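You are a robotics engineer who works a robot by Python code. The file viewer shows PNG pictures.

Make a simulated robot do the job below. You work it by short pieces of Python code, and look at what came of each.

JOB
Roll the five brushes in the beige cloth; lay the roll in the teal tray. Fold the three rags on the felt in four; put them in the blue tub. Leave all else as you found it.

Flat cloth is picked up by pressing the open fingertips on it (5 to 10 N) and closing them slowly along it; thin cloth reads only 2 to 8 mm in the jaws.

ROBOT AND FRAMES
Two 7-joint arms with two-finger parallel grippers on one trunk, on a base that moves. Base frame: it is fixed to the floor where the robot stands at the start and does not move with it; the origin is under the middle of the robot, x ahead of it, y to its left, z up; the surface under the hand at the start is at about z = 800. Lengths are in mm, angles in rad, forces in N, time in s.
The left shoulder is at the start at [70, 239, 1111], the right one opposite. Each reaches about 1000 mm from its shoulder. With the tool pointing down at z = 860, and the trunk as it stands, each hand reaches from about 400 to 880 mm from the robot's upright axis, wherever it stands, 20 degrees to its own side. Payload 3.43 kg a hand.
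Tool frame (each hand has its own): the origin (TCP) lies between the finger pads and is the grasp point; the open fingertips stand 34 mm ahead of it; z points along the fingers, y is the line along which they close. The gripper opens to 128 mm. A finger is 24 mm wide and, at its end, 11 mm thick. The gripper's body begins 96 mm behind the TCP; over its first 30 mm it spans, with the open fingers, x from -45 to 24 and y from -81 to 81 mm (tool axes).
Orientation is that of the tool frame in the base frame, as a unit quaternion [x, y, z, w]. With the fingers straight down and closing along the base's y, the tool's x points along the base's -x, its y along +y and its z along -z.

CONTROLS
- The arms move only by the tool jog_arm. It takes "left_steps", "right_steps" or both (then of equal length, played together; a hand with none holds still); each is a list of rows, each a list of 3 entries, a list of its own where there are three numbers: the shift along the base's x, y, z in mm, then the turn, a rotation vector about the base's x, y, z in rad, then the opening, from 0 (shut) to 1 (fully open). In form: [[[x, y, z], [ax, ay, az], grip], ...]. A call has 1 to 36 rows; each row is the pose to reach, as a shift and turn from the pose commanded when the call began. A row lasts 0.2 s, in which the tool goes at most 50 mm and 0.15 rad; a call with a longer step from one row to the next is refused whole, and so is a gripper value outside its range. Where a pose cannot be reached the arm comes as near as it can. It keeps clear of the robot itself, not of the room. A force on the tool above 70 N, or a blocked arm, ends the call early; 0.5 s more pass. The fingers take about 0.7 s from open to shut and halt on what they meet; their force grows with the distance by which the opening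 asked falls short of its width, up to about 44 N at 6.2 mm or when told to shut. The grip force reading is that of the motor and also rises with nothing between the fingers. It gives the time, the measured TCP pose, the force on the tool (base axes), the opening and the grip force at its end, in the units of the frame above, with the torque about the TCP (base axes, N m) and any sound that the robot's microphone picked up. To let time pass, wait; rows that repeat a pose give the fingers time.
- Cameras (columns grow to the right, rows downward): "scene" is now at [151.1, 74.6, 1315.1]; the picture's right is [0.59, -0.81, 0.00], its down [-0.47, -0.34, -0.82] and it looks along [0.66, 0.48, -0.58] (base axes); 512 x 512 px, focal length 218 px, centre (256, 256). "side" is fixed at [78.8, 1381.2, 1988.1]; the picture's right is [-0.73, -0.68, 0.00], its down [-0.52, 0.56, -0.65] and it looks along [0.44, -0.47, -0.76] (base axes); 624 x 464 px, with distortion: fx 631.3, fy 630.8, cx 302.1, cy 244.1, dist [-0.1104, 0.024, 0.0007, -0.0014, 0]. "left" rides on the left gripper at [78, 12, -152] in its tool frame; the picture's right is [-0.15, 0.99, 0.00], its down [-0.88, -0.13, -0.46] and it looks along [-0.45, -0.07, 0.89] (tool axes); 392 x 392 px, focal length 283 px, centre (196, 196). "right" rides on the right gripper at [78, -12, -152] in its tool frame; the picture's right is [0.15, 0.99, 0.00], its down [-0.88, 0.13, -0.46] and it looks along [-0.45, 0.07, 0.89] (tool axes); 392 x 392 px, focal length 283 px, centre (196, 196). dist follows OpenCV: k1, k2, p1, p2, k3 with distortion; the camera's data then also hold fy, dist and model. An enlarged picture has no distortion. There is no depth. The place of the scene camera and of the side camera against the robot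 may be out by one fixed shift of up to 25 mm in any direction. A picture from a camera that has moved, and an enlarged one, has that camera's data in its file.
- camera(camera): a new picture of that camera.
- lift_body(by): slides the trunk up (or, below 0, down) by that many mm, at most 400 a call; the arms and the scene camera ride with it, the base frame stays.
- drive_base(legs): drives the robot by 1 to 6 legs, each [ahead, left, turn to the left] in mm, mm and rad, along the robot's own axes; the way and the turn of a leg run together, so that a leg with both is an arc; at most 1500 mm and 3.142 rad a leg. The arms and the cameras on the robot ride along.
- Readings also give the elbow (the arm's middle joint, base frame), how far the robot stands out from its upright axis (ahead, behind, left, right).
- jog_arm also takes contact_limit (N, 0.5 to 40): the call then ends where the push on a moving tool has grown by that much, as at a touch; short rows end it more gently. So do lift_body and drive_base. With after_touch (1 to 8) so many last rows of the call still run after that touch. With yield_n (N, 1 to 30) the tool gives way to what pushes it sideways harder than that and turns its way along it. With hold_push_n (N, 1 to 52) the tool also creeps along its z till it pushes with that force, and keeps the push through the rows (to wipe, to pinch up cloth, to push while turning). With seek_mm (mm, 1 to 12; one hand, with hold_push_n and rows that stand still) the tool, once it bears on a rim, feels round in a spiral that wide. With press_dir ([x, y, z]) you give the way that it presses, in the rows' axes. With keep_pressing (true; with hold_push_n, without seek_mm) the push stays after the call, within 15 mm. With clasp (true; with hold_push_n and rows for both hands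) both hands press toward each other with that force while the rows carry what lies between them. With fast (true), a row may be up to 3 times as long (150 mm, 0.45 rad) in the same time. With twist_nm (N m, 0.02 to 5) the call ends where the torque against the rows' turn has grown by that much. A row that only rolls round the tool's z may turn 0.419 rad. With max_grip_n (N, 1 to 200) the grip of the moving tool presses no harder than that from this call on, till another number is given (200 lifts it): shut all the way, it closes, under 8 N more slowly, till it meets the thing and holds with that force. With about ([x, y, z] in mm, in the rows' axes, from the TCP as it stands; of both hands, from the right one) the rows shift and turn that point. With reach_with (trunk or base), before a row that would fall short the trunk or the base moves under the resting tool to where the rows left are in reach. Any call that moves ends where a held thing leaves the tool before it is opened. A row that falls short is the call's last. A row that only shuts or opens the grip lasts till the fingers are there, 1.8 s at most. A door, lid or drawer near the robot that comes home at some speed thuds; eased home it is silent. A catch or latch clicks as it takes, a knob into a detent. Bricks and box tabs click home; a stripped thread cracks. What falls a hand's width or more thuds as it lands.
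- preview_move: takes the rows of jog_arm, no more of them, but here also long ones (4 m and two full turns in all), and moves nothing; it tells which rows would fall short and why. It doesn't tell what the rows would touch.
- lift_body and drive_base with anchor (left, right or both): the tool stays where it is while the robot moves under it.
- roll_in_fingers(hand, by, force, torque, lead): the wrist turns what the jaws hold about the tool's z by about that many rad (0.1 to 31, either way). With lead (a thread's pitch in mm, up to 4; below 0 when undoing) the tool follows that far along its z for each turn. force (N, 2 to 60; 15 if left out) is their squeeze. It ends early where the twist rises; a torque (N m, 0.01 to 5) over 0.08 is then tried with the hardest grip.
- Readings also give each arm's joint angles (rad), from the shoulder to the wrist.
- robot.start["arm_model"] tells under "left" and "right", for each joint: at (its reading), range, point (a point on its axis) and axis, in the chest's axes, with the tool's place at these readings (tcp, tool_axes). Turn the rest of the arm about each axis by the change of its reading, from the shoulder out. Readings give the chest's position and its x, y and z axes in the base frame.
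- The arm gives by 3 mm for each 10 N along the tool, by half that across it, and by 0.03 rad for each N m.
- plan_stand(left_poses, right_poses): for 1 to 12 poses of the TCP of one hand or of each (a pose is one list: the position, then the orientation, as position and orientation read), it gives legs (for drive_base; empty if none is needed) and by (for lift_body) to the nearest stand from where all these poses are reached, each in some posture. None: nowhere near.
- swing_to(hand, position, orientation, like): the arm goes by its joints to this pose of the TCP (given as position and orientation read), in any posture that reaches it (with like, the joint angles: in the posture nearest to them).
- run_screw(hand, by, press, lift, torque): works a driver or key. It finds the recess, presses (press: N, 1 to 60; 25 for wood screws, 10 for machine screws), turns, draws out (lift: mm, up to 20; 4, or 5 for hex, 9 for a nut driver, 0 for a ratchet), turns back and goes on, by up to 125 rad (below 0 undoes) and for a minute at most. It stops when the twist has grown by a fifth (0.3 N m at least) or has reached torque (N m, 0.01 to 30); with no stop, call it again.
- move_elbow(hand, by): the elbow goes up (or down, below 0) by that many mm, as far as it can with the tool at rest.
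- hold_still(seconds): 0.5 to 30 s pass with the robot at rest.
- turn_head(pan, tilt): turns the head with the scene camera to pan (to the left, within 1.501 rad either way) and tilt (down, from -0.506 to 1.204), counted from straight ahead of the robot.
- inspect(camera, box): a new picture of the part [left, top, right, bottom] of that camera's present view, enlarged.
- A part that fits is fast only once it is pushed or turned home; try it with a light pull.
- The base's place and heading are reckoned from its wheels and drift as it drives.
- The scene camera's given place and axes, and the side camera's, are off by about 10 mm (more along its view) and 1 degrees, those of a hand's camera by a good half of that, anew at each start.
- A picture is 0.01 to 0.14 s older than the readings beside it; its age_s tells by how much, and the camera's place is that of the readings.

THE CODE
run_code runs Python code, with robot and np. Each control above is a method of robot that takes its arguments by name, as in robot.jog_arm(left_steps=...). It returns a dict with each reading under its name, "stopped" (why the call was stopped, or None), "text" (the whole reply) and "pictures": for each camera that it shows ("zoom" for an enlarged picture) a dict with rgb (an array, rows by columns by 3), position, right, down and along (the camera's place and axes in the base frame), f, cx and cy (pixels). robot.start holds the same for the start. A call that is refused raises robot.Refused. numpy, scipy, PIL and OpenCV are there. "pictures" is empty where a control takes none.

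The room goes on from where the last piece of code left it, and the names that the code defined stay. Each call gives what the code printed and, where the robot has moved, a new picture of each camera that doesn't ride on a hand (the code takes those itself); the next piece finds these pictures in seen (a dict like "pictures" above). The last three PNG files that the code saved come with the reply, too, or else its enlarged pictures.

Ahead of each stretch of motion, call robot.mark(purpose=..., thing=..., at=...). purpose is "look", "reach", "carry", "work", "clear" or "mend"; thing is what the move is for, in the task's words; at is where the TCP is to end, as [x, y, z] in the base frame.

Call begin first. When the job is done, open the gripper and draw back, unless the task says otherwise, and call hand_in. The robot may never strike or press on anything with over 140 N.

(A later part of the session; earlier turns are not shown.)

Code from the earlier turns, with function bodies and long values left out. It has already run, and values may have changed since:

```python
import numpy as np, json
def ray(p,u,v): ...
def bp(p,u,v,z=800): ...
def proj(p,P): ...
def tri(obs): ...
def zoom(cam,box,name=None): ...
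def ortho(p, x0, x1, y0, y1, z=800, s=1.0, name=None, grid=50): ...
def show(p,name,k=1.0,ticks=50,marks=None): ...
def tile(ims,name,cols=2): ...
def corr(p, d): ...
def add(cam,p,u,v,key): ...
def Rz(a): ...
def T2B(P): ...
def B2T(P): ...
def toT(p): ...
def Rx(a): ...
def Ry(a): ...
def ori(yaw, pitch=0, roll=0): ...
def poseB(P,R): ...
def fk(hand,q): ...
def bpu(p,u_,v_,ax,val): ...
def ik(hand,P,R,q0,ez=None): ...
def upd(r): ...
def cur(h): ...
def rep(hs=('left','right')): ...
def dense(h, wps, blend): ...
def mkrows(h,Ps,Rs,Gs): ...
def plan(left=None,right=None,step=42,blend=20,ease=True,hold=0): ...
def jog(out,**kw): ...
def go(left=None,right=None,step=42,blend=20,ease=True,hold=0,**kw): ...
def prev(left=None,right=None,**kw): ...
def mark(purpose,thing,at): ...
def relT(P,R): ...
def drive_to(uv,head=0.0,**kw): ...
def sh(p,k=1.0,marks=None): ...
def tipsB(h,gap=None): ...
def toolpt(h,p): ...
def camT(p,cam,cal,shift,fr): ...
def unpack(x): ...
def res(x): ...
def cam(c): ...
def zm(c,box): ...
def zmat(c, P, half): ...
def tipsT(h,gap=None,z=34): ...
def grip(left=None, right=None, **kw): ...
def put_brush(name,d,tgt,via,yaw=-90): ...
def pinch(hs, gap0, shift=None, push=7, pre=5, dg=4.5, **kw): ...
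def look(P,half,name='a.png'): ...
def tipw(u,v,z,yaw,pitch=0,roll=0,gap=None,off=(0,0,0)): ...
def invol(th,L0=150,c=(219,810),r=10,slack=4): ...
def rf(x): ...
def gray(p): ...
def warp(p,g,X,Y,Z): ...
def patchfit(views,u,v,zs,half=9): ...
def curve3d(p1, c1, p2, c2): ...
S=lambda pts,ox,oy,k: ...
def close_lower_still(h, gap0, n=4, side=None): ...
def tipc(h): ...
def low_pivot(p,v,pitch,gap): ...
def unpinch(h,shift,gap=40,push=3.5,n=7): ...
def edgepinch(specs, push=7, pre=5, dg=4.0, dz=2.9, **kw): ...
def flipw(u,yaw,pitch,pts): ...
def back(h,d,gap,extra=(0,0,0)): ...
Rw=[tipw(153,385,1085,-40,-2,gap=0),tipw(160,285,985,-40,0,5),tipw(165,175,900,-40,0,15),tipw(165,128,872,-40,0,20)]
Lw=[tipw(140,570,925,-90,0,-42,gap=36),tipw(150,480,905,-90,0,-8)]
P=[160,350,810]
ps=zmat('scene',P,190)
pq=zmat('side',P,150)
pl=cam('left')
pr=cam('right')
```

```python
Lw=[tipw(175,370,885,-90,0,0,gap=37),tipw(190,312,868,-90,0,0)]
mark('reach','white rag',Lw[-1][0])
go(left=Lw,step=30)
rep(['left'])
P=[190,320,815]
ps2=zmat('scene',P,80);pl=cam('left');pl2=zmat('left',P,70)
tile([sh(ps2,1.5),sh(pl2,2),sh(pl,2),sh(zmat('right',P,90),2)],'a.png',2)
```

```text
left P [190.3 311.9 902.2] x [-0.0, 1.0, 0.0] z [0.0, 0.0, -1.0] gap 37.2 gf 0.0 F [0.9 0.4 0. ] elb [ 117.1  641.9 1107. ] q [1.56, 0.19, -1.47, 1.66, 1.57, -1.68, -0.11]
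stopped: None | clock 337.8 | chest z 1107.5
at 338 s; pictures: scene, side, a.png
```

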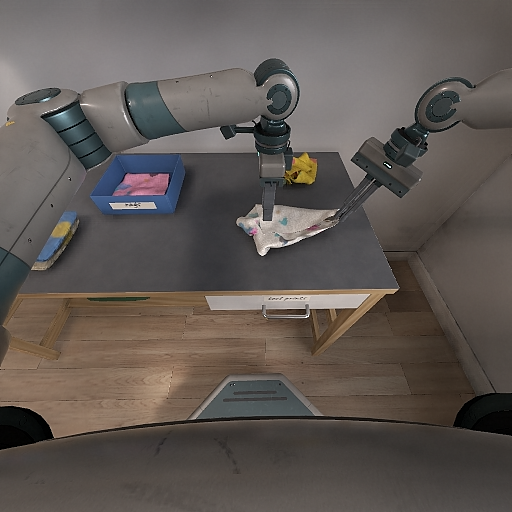

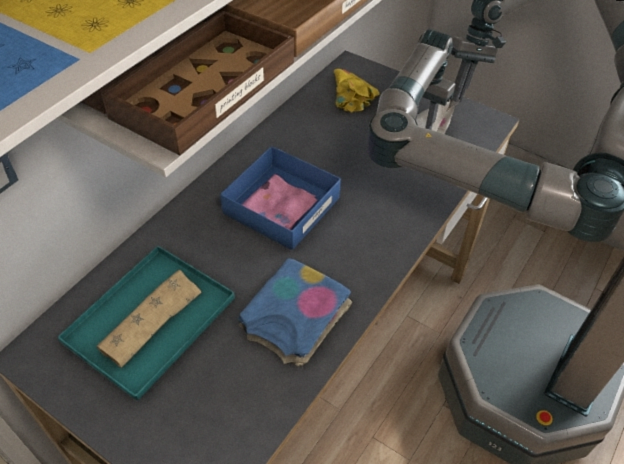

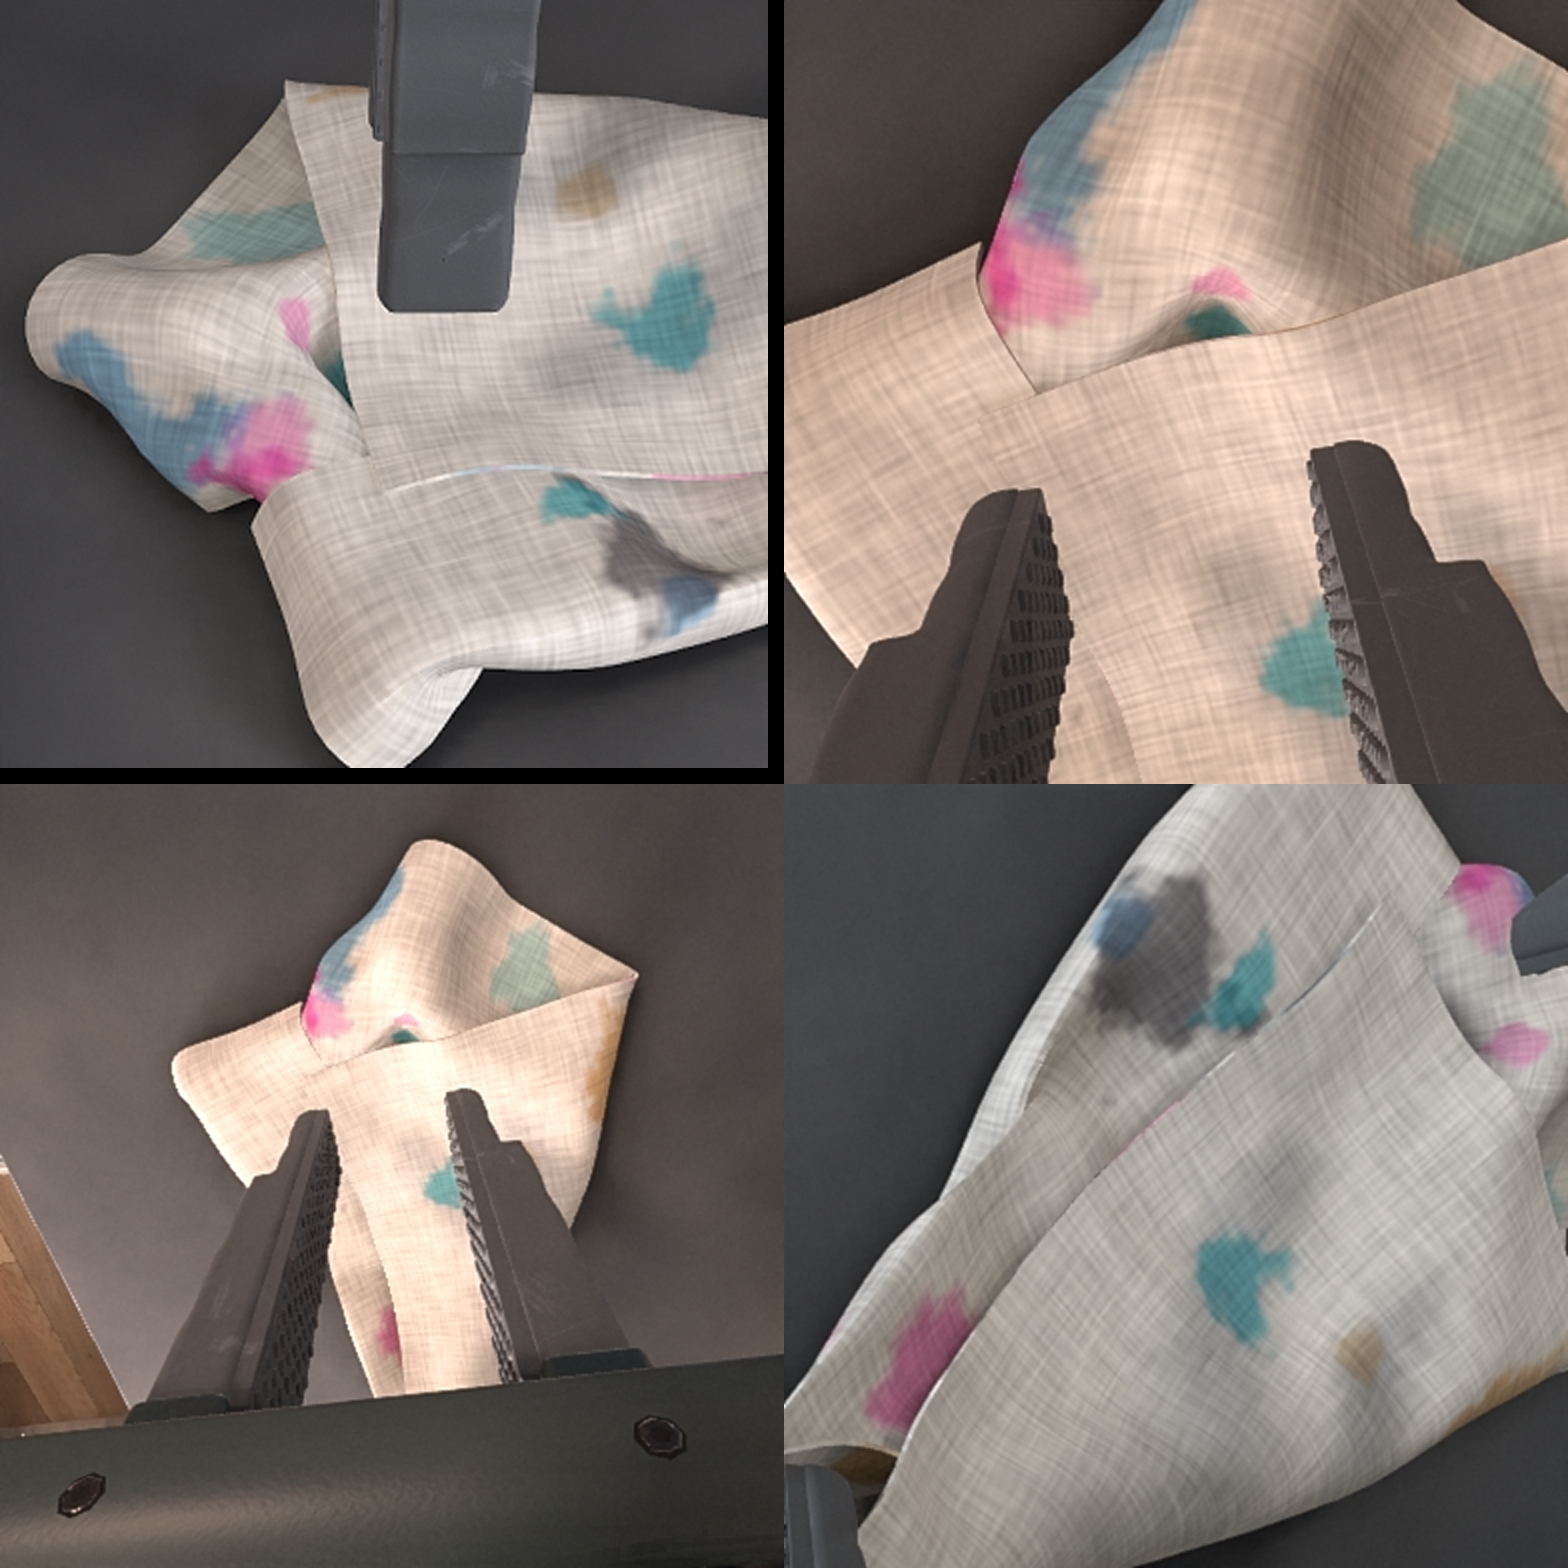

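```python
pr2=zmat('right',P,90)
print('B',tri([(ps2,383/1.5,495/1.5),(pl2,(985-784)/2,412/2),(pr2,(1388-784)/2,(890-784)/2)]))
print('D',tri([(ps2,252/1.5,522/1.5),(pl2,(980-784)/2,242/2)]))
bc_l=[(1040,393),(1140,358),(1240,337),(1340,318),(1450,285),(1560,248)]
bc_s=[(383,495),(368,455),(352,405),(338,320),(330,260),(312,190),(297,130),(286,82)]
for q,e in curve3d(pl2,[((x-784)/2,y/2) for x,y in bc_l],ps2,[(x/1.5,y/1.5) for x,y in bc_s]): print(np.round(q,1),round(e,1))
print('teal',tri([(ps2,665/1.5,315/1.5),(pr2,(1238-784)/2,(1282-784)/2)]))
ab_r=[(1372,920),(1310,985),(1240,1052),(1165,1115),(1080,1195)]
ab_s=[(383,495),(410,483),(470,470),(530,467),(600,474),(690,478),(768,475)]
for q,e in curve3d(pr2,[((x-784)/2,(y-784)/2) for x,y in ab_r],ps2,[(x/1.5,y/1.5) for x,y in ab_s]): print(np.round(q,1),round(e,1))
```

```text
B (array([156.4, 323.1, 820.2]), [np.float64(0.49131265174606026), np.float64(0.12645958925244263), np.float64(0.5003018489324583)])
D (array([159.6, 349.7, 808.1]), [np.float64(0.2205960061819587), np.float64(0.22059600618206815)])
[165.6 323.5 814. ] 0.0
[182.9 321.8 792.6] 0.0
[202.4 330.9 824.8] 0.0
[218.5 333.8 833.8] 0.0
[235.9 336.8 835.4] 0.0
[255.8 337.8 824.7] 0.0
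teal (array([212.3, 259.6, 813.7]), [np.float64(0.26998392949433997), np.float64(0.269983929494368)])
[161.3 322.6 814.5] 0.3
[163.7 299.1 819. ] 0.0
[168.  282.2 813.2] 0.0
[170.6 262.9 808.3] 0.0
[175.7 239.8 802.5] 0.3
at 338 s; pictures: 837_zoom.png
```

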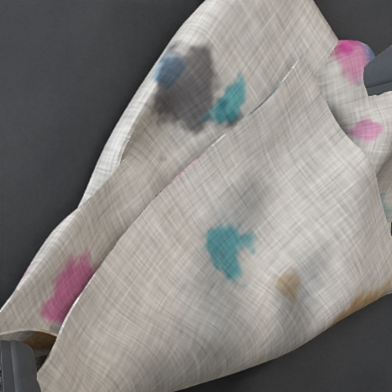

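```python
w=tipw(189,311,811,-90,0,0,gap=35)
mark('work','white rag',w[0])
go(left=[w],step=16)
jog({'left_steps':[[[0,0,0],[0,0,0],35/128]]*4},hold_push_n=6,press_dir=[0,0,-1])
rep(['left'])
P=[190,315,810]
ps2=zmat('scene',P,70);pl=cam('left');pl2=zmat('left',P,50)
tile([sh(ps2,1.5),sh(pl2,2),sh(pl,2),sh(zmat('right',P,70),2)],'a.png',2)
```

```text
left P [188.8 311.3 842.5] x [-0.0, 1.0, 0.01] z [0.0, 0.01, -1.0] gap 33.8 gf 0.0 F [1.1 0.4 1.4] elb [ 116.2  643.1 1074. ] q [1.49, 0.2, -1.53, 1.67, 1.49, -1.6, -0.11]
stopped: None | clock 341.3 | chest z 1106.5
at 341 s; pictures: scene, side, a.png
```

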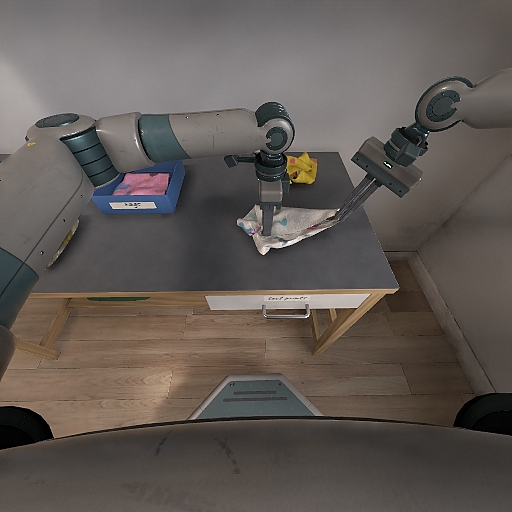

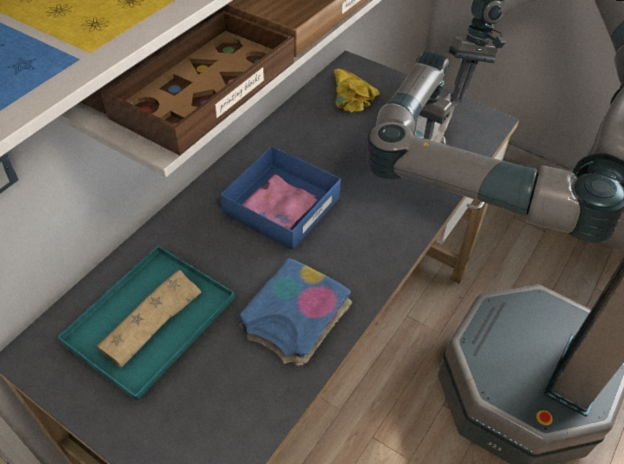

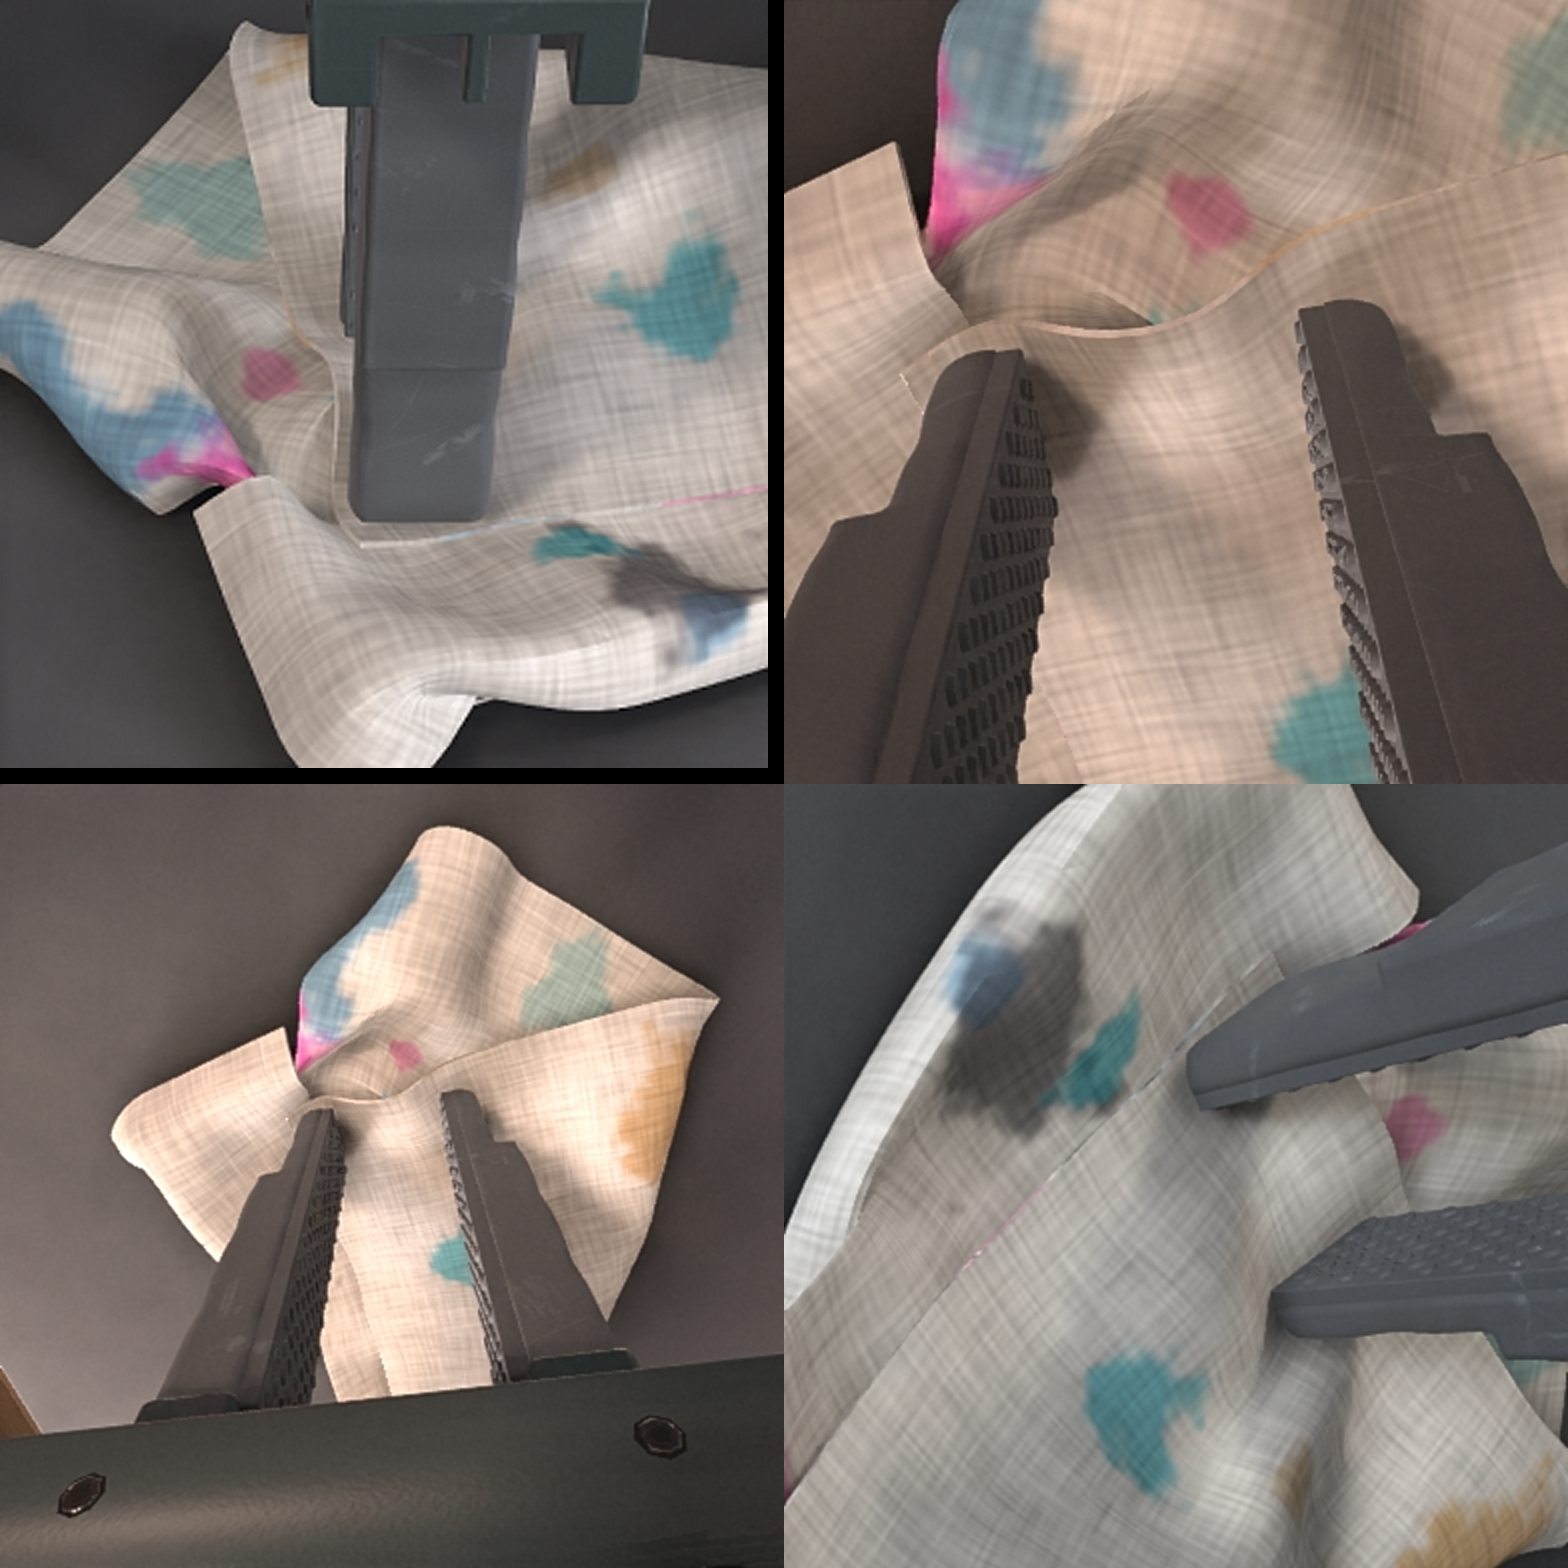

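```python
pinch(['left'],34,push=4,pre=2,dg=4,press_dir=[0,0,-1])
rep(['left'])
ps2=zmat('scene',P,70);pl=cam('left');pl2=zmat('left',P,50)
tile([sh(ps2,1.5),sh(pl2,2),sh(pl,2),sh(zmat('right',P,70),2)],'a.png',2)
```

```text
left P [188.7 312.2 838.4] x [-0.0, 1.0, -0.0] z [0.0, -0.0, -1.0] gap 2.7 gf 4.2 F [0.5 0.9 4.4] elb [ 115.6  645.2 1071. ] q [1.48, 0.2, -1.54, 1.67, 1.48, -1.59, -0.11]
stopped: None | clock 349.2 | chest z 1106.5
at 349 s; pictures: scene, side, a.png
```

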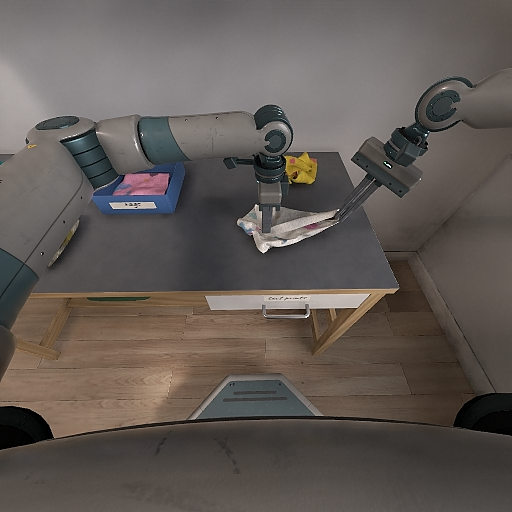

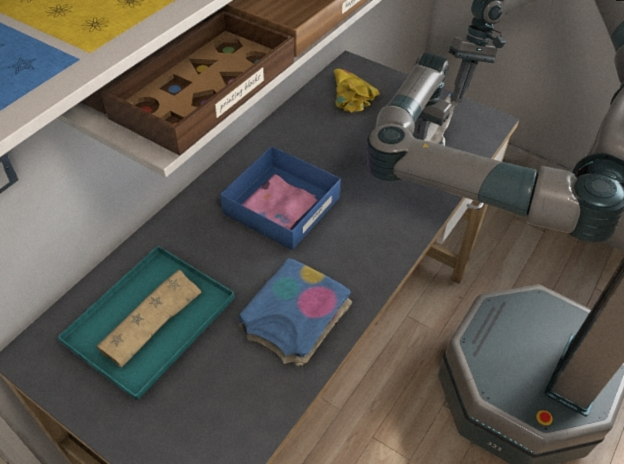

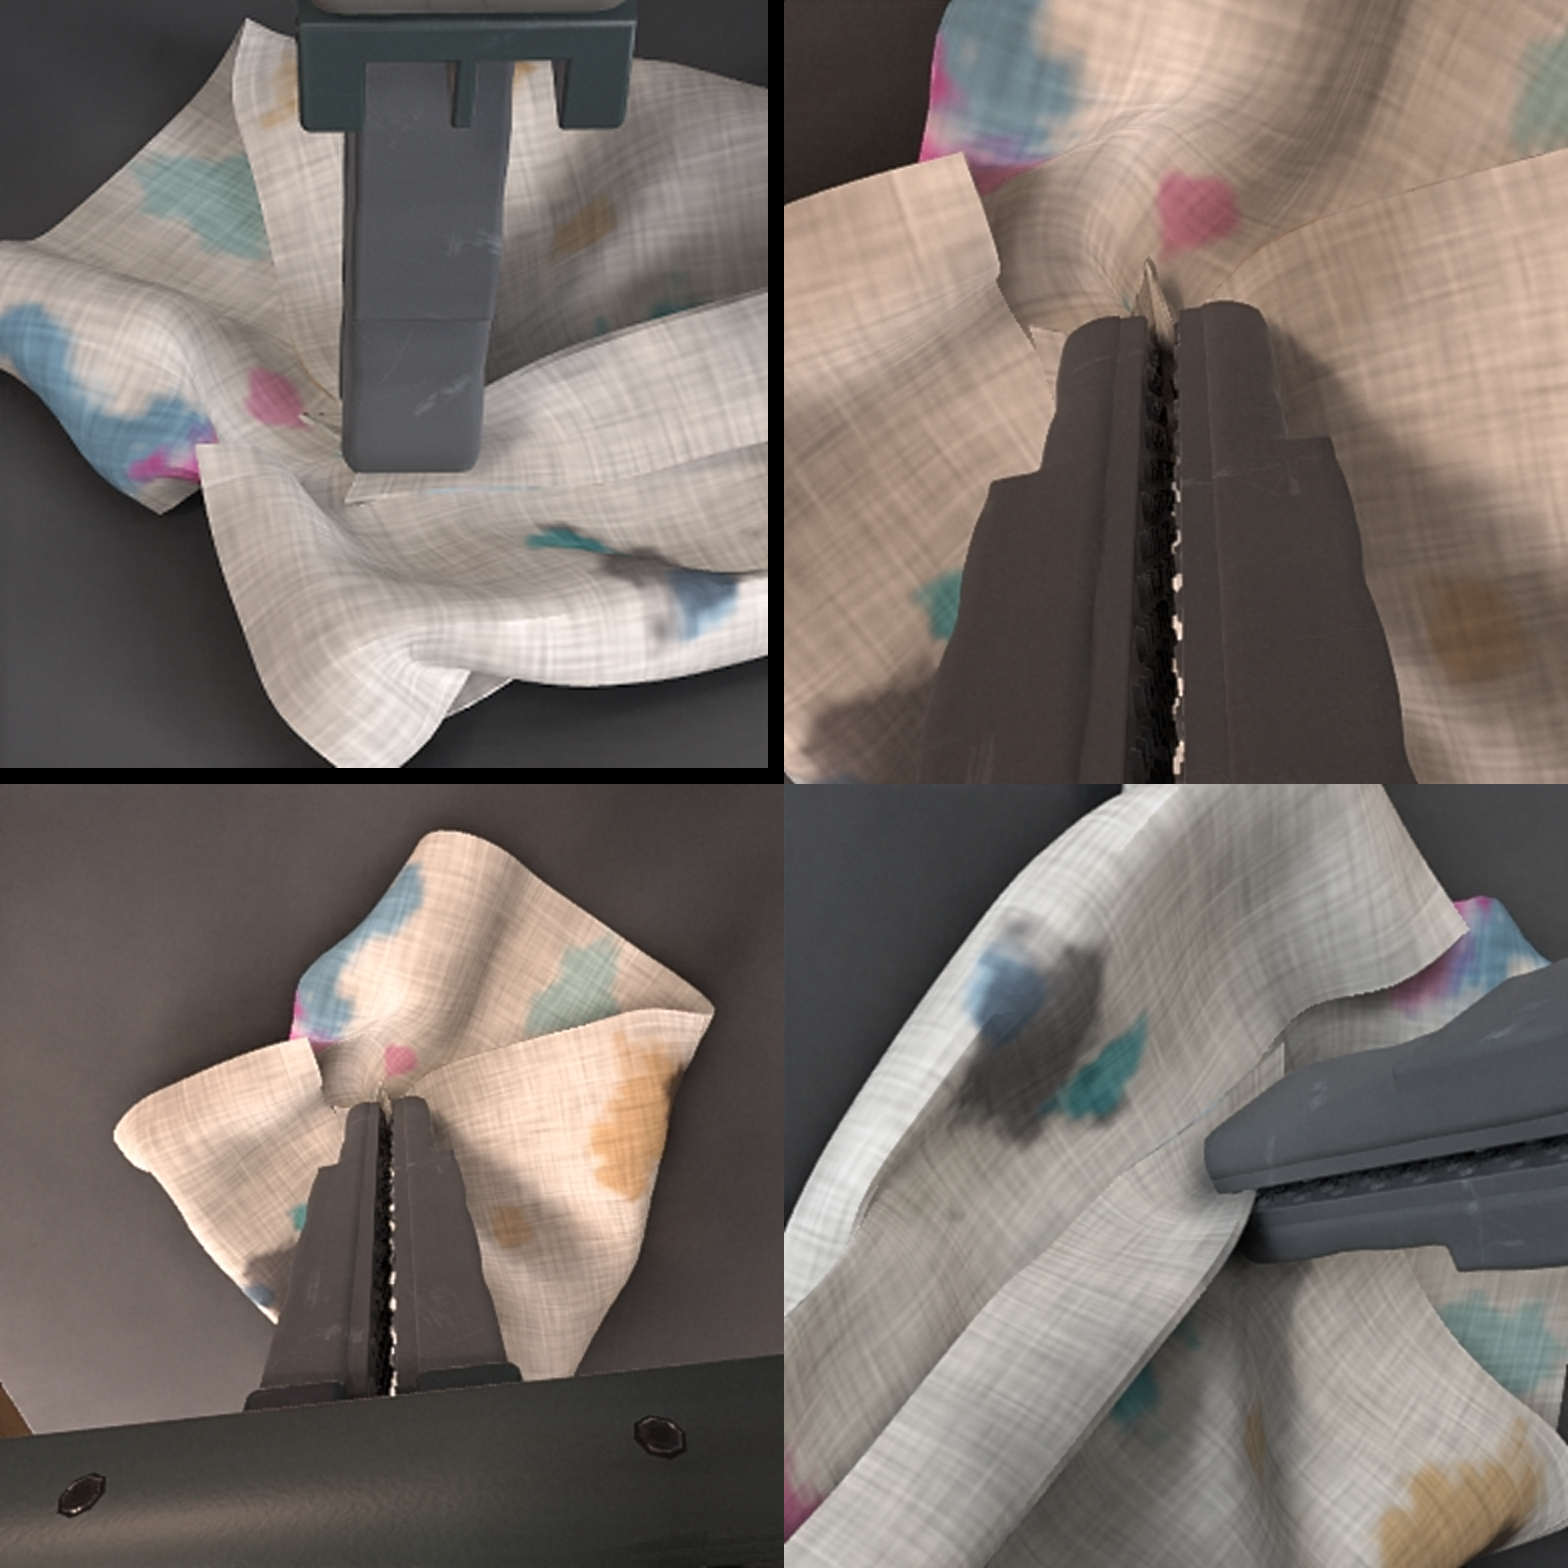

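```python
Lw=[tipw(190,316,840,-90,0,0,gap=0),tipw(190,350,900,-90,0,0)]
Rw=[tipw(165,135,890,-25,0,16,gap=0),tipw(170,150,925,0,0,10)]
mark('work','white rag',[120,448,1120])
go(left=Lw,right=Rw,step=36,max_grip_n=200)
rep()
P=[190,300,860]
tile([sh(zmat('scene',P,170),1.5),sh(zmat('side',P,170),1.3),sh(cam('left'),2),sh(cam('right'),2)],'a.png',2)
```

```text
left P [190.3 349.1 932. ] x [-0.0, 1.0, 0.0] z [0.0, 0.0, -1.0] gap 1.9 gf 44.0 F [ 0.3  0.5 -0.3] elb [ 111.5  676.3 1124. ] q [1.6, 0.27, -1.44, 1.72, 1.61, -1.7, -0.13]
right P [170.1 144.5 958.5] x [-1.0, -0.0, 0.0] z [-0.0, 0.18, -0.98] gap 2.7 gf 44.0 F [ 0.3 -0.5 -0.5] elb [ -17.5 -174.  1252. ] q [2.08, 0.8, -2.03, 1.99, 1.95, -1.21, 1.06]
stopped: None | clock 351.3 | chest z 1107.9
at 351 s; pictures: scene, side, a.png
```

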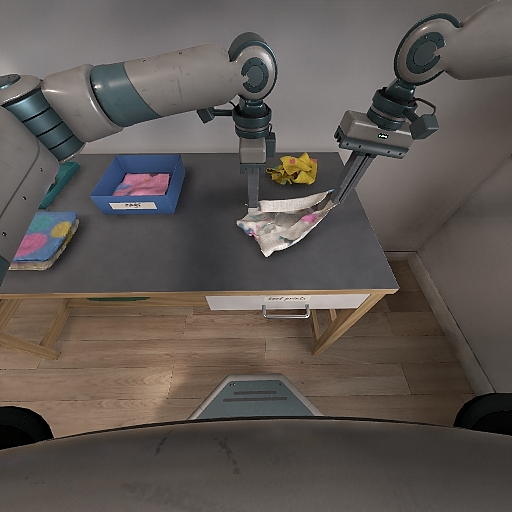

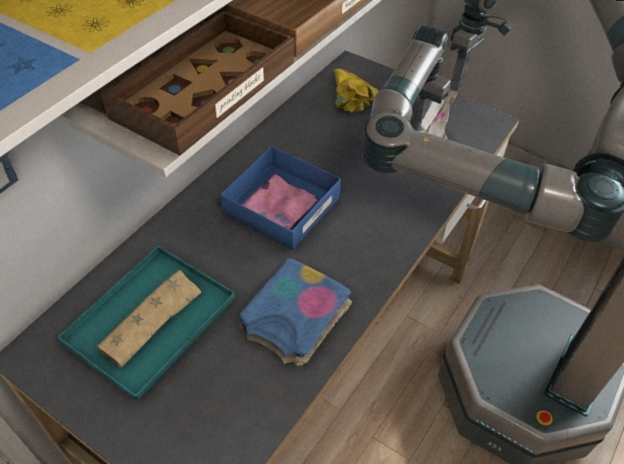

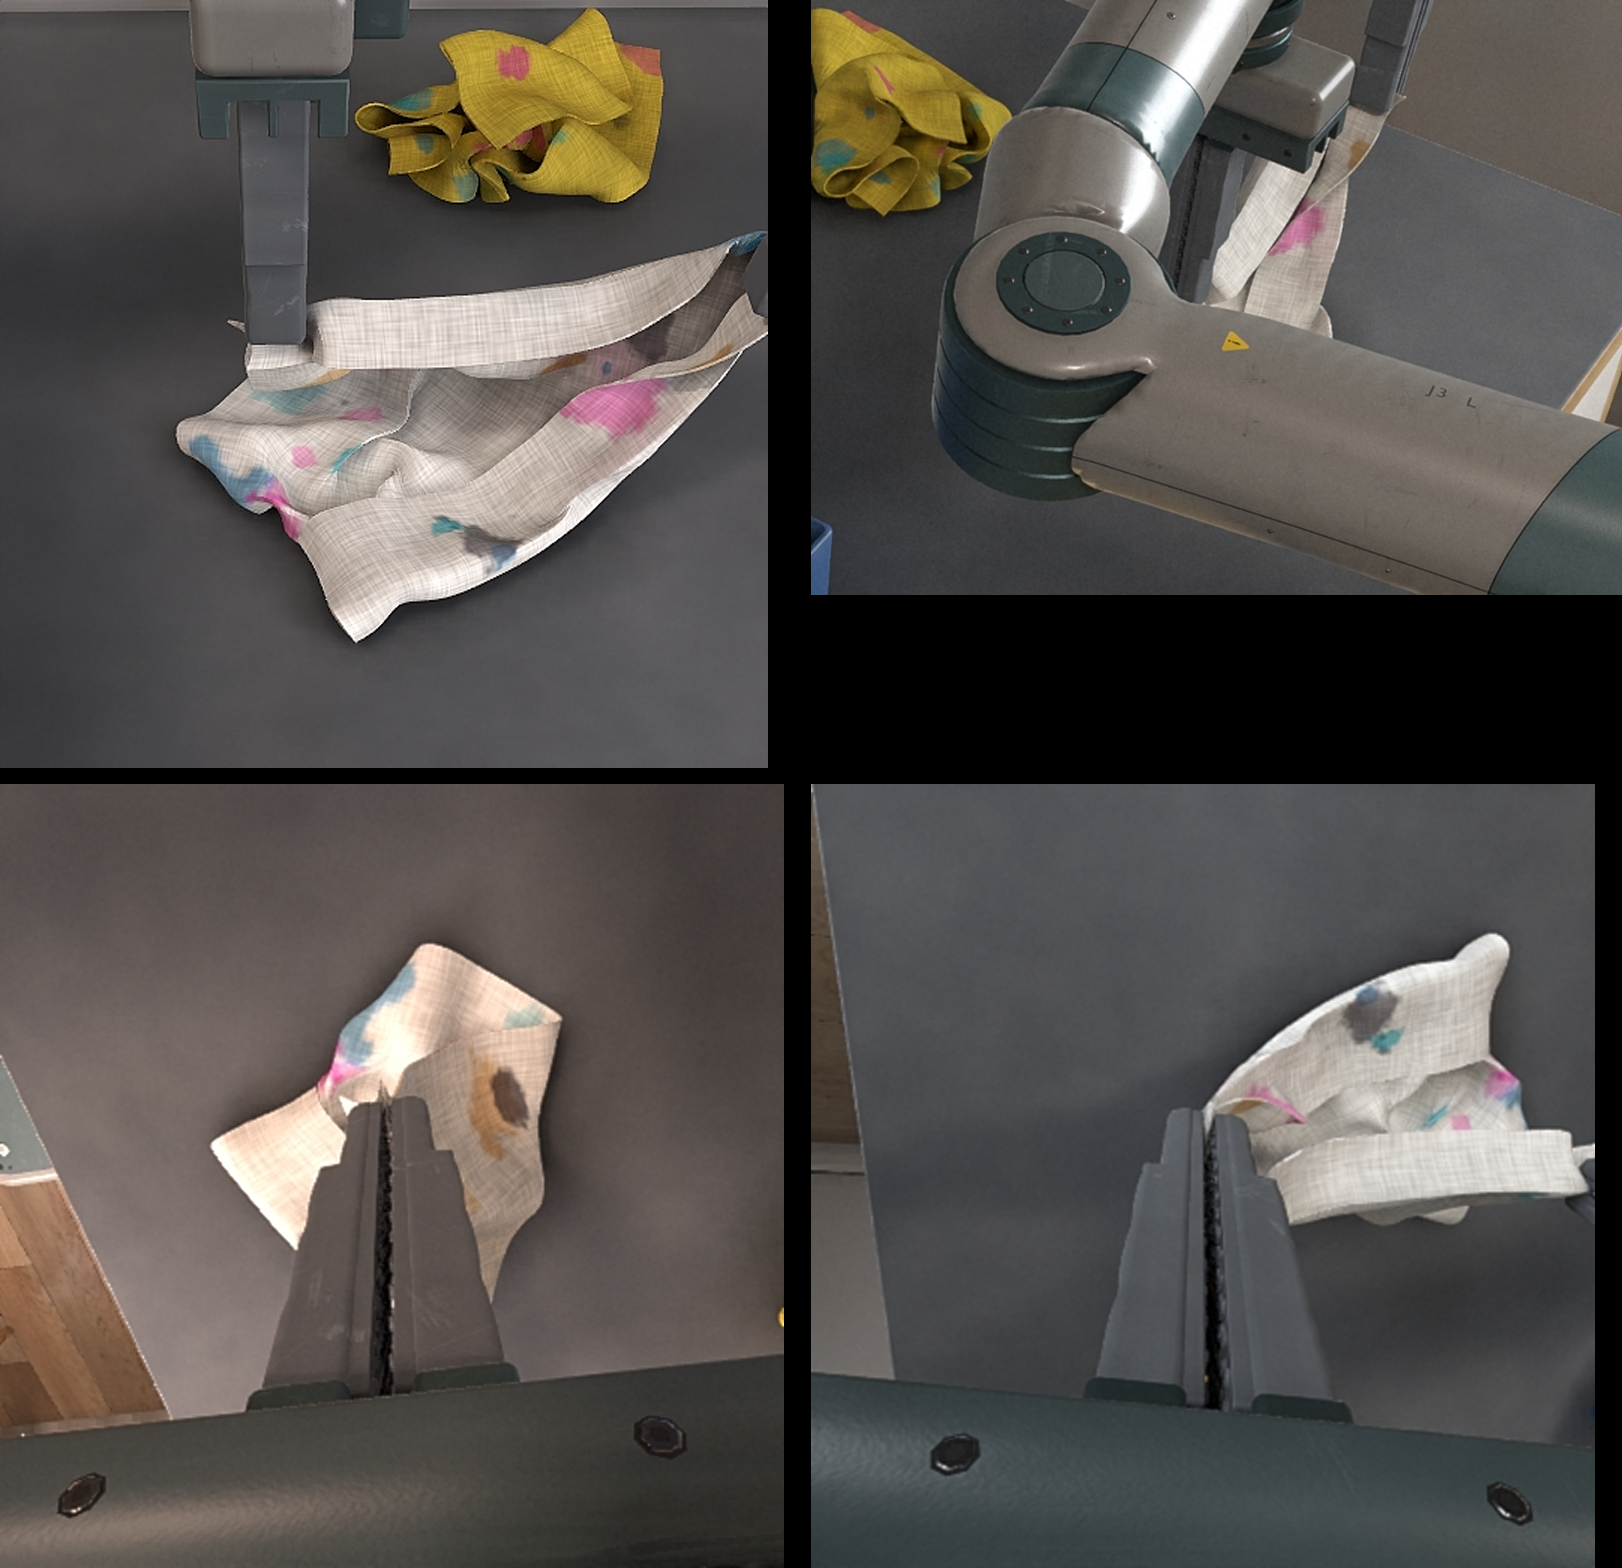

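```python
Lw=[tipw(160,395,980,-90,0,0,gap=0),tipw(110,440,1075,-90,0,0)]
Rw=[tipw(150,185,1000,50,0,5,gap=0),tipw(110,225,1090,90,0,0)]
prev(left=Lw,right=Rw,step=38)
mark('work','white rag',Lw[-1][0])
go(left=Lw,right=Rw,step=38)
rep()
P=[110,333,950]
ps=zmat('scene',P,220)
tile([sh(ps,1.5),sh(zmat('side',P,200),1.3),sh(cam('left'),2),sh(cam('right'),2)],'a.png',2)
```

```text
15 rows: every row is in reach
left P [ 110.3  440.9 1109.8] x [-0.0, 1.0, 0.0] z [-0.01, 0.0, -1.0] gap 1.9 gf 43.7 F [ 1.1  0.4 -0.5] elb [  43.9  765.3 1278. ] q [2.0, 0.49, -1.45, 1.91, 2.05, -1.74, -0.1]
right P [ 109.7  225.2 1124.1] x [0.0, -1.0, -0.0] z [0.0, 0.0, -1.0] gap 2.3 gf 43.8 F [ 0.6  0.3 -0.4] elb [  -0.7  -95.7 1330. ] q [2.21, 0.58, -1.68, 1.93, 2.14, -1.61, -0.23]
stopped: None | clock 355.6 | chest z 1108.1
at 356 s; pictures: scene, side, a.png
```

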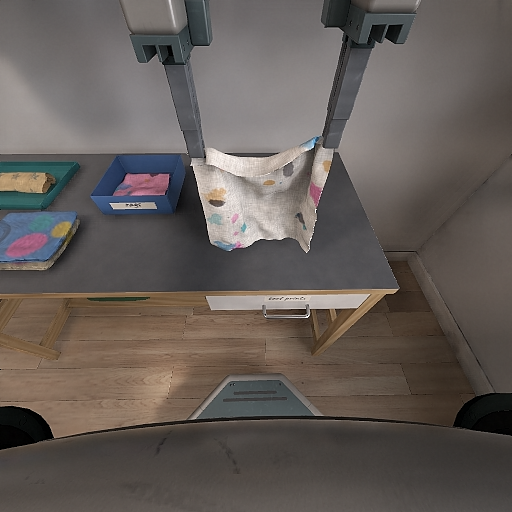

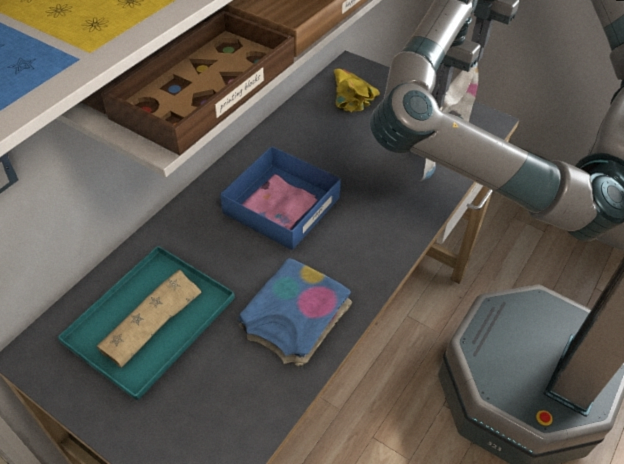

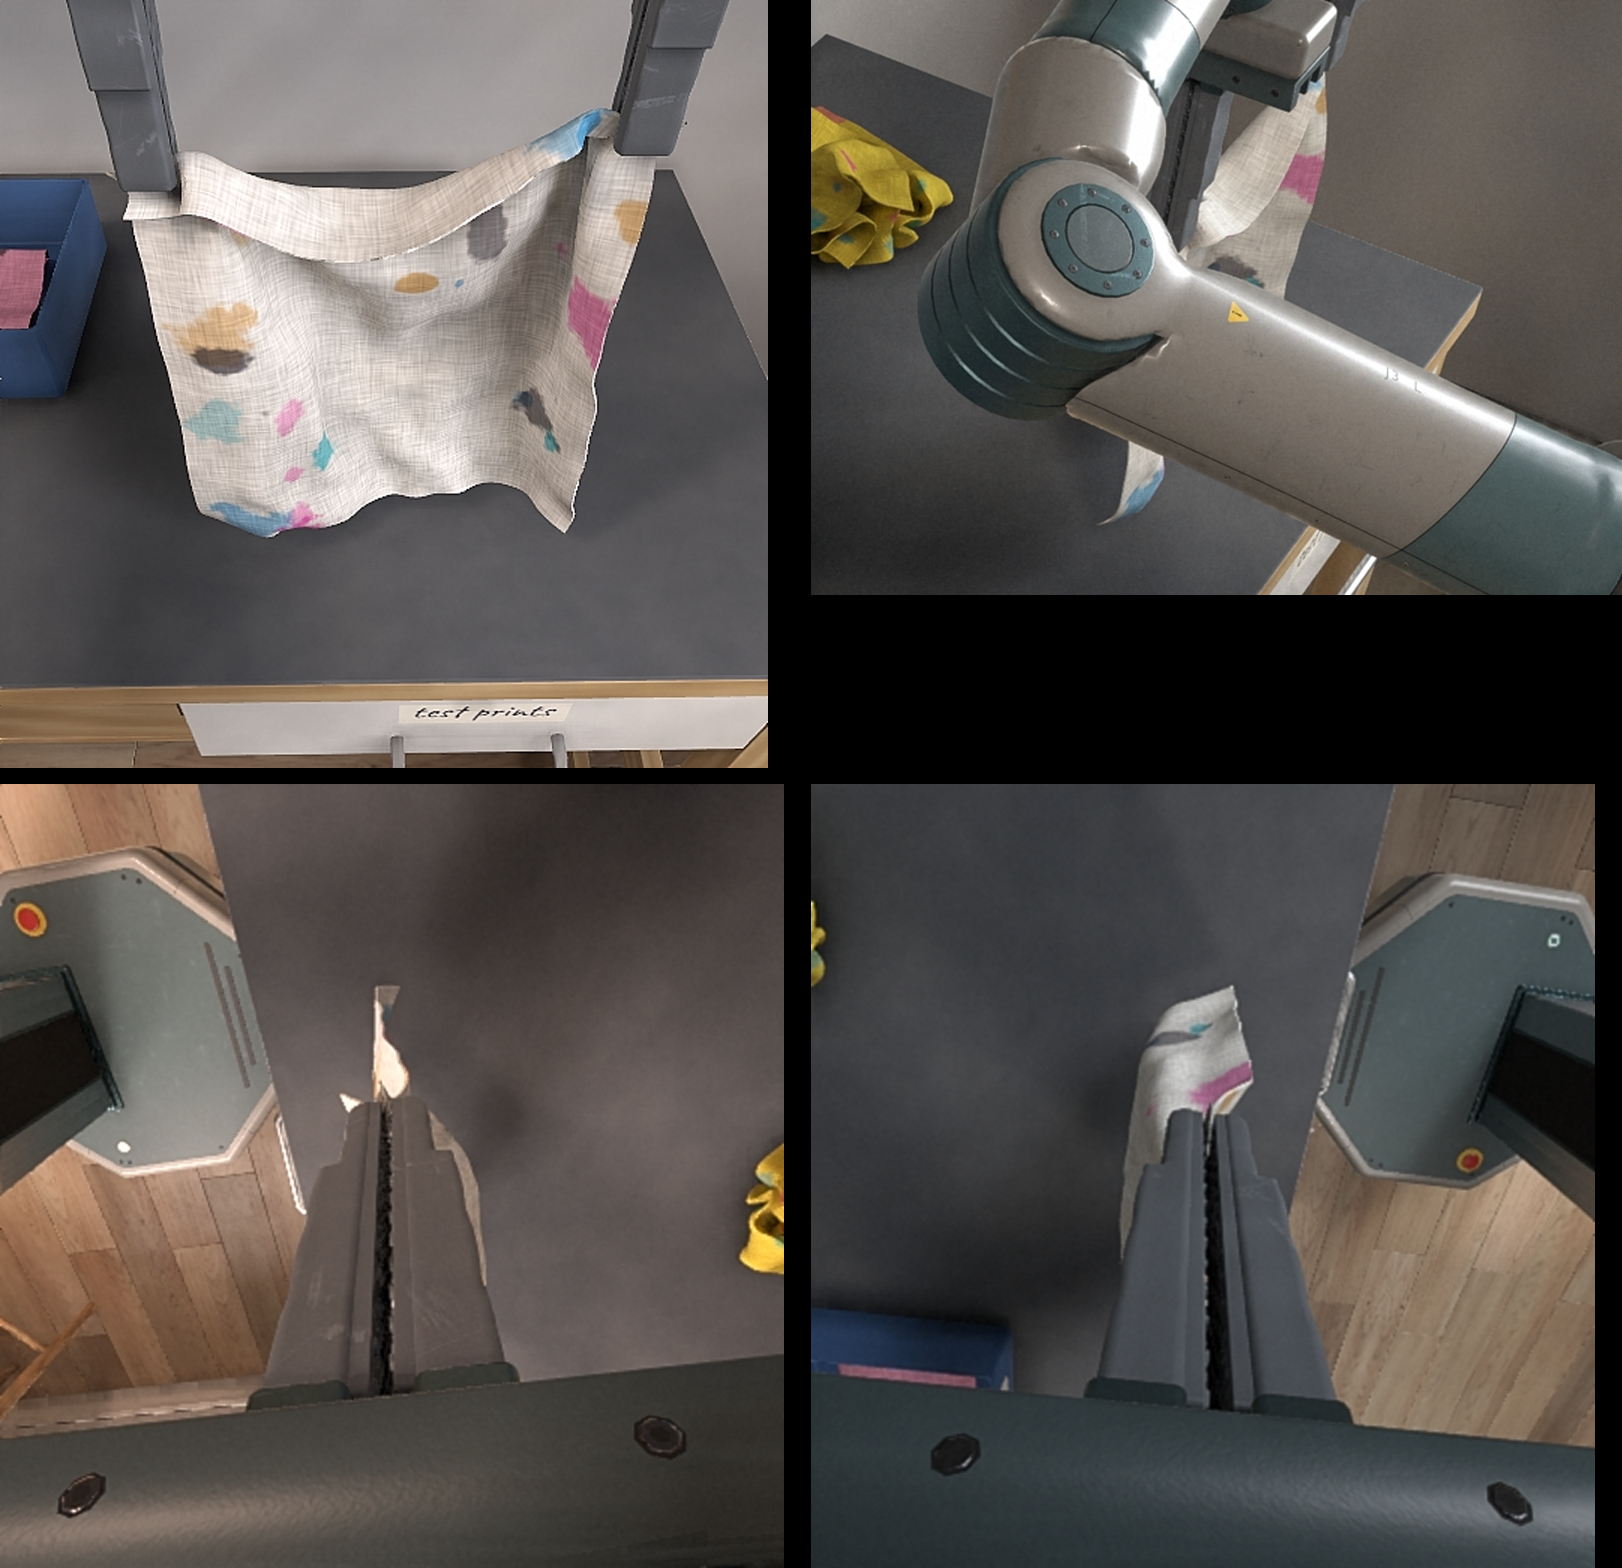

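```python
pl=cam('left');pr=cam('right');ps=zmat('scene',P,220)
print('C',tri([(pl,400/2,(986-784)/2),(ps,200/1.5,514/1.5)]))
print('C2',tri([(pl,376/2,(986-784)/2),(ps,200/1.5,514/1.5)]))
print('D',tri([(pr,(1233-811)/2,(986-784)/2),(ps,568/1.5,532/1.5)]))
print(tipc('left'),tipc('right'))
pts=[(178,153),(230,170),(300,186),(360,189),(430,184),(500,158),(560,125),(612,110)]
for uu in (112,125):
    Q=np.array([bpu(ps,x/1.5,y/1.5,0,uu+(0 if i in(0,7) else 0)) for i,(x,y) in enumerate(pts)]);print(np.round(Q[:,1:]).tolist(),np.linalg.norm(np.diff(Q,axis=0),axis=1).sum(),np.linalg.norm(Q[0]-Q[-1]))
```

```text
C (array([114.1, 455.7, 832.8]), [np.float64(4.062717506476605), np.float64(4.062717506476745)])
C2 (array([100.1, 456. , 847. ]), [np.float64(0.47498728884054026), np.float64(0.4749872888405763)])
D (array([ 90. , 209. , 836.6]), [np.float64(0.7281588115688791), np.float64(0.7281588115688787)])
[ 110.   441.  1075.8] [ 109.8  225.4 1090.1]
[[427.0, 1084.0], [405.0, 1076.0], [374.0, 1069.0], [347.0, 1067.0], [315.0, 1069.0], [285.0, 1081.0], [261.0, 1095.0], [239.0, 1102.0]] 197.1504334541555 188.48474246143186
[[430.0, 1078.0], [407.0, 1069.0], [375.0, 1061.0], [347.0, 1060.0], [314.0, 1062.0], [282.0, 1074.0], [257.0, 1089.0], [235.0, 1095.0]] 204.3839403278547 195.40030260651892
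at 358 s; pictures: 877_zoom.png
```

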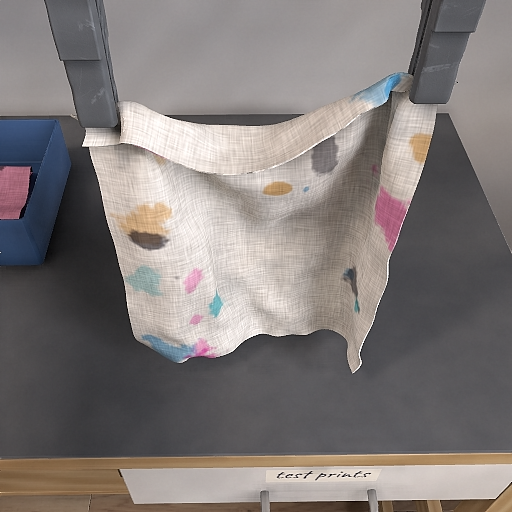

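```python
Lw=[tipw(30,458,1058,-90,0,0,gap=0)]
Rw=[tipw(30,208,1075,90,0,0,gap=0)]
prev(left=Lw,right=Rw,step=20)
mark('work','white rag',Lw[-1][0])
go(left=Lw,right=Rw,step=18)
rep()
P=[40,333,940]
ps=zmat('scene',P,220);pl=cam('left');pr=cam('right')
tile([sh(ps,1.5),sh(zmat('side',P,200),1.3),sh(pl,2),sh(pr,2)],'a.png',2)
```

```text
6 rows: every row is in reach
left P [  29.6  457.2 1092.1] x [-0.0, 1.0, 0.0] z [0.0, 0.0, -1.0] gap 1.9 gf 44.6 F [ 1.3 -0.6 -0.1] elb [  28.   792.2 1281. ] q [2.03, 0.56, -1.41, 2.17, 2.12, -1.67, 0.09]
right P [  30.3  208.  1109.5] x [0.0, -1.0, -0.01] z [0.0, 0.01, -1.0] gap 2.3 gf 44.4 F [0.4 1.2 0.2] elb [ -26.1 -127.  1333. ] q [2.26, 0.66, -1.65, 2.18, 2.21, -1.55, -0.08]
stopped: None | clock 361.1 | chest z 1108.6
at 361 s; pictures: scene, side, a.png
```

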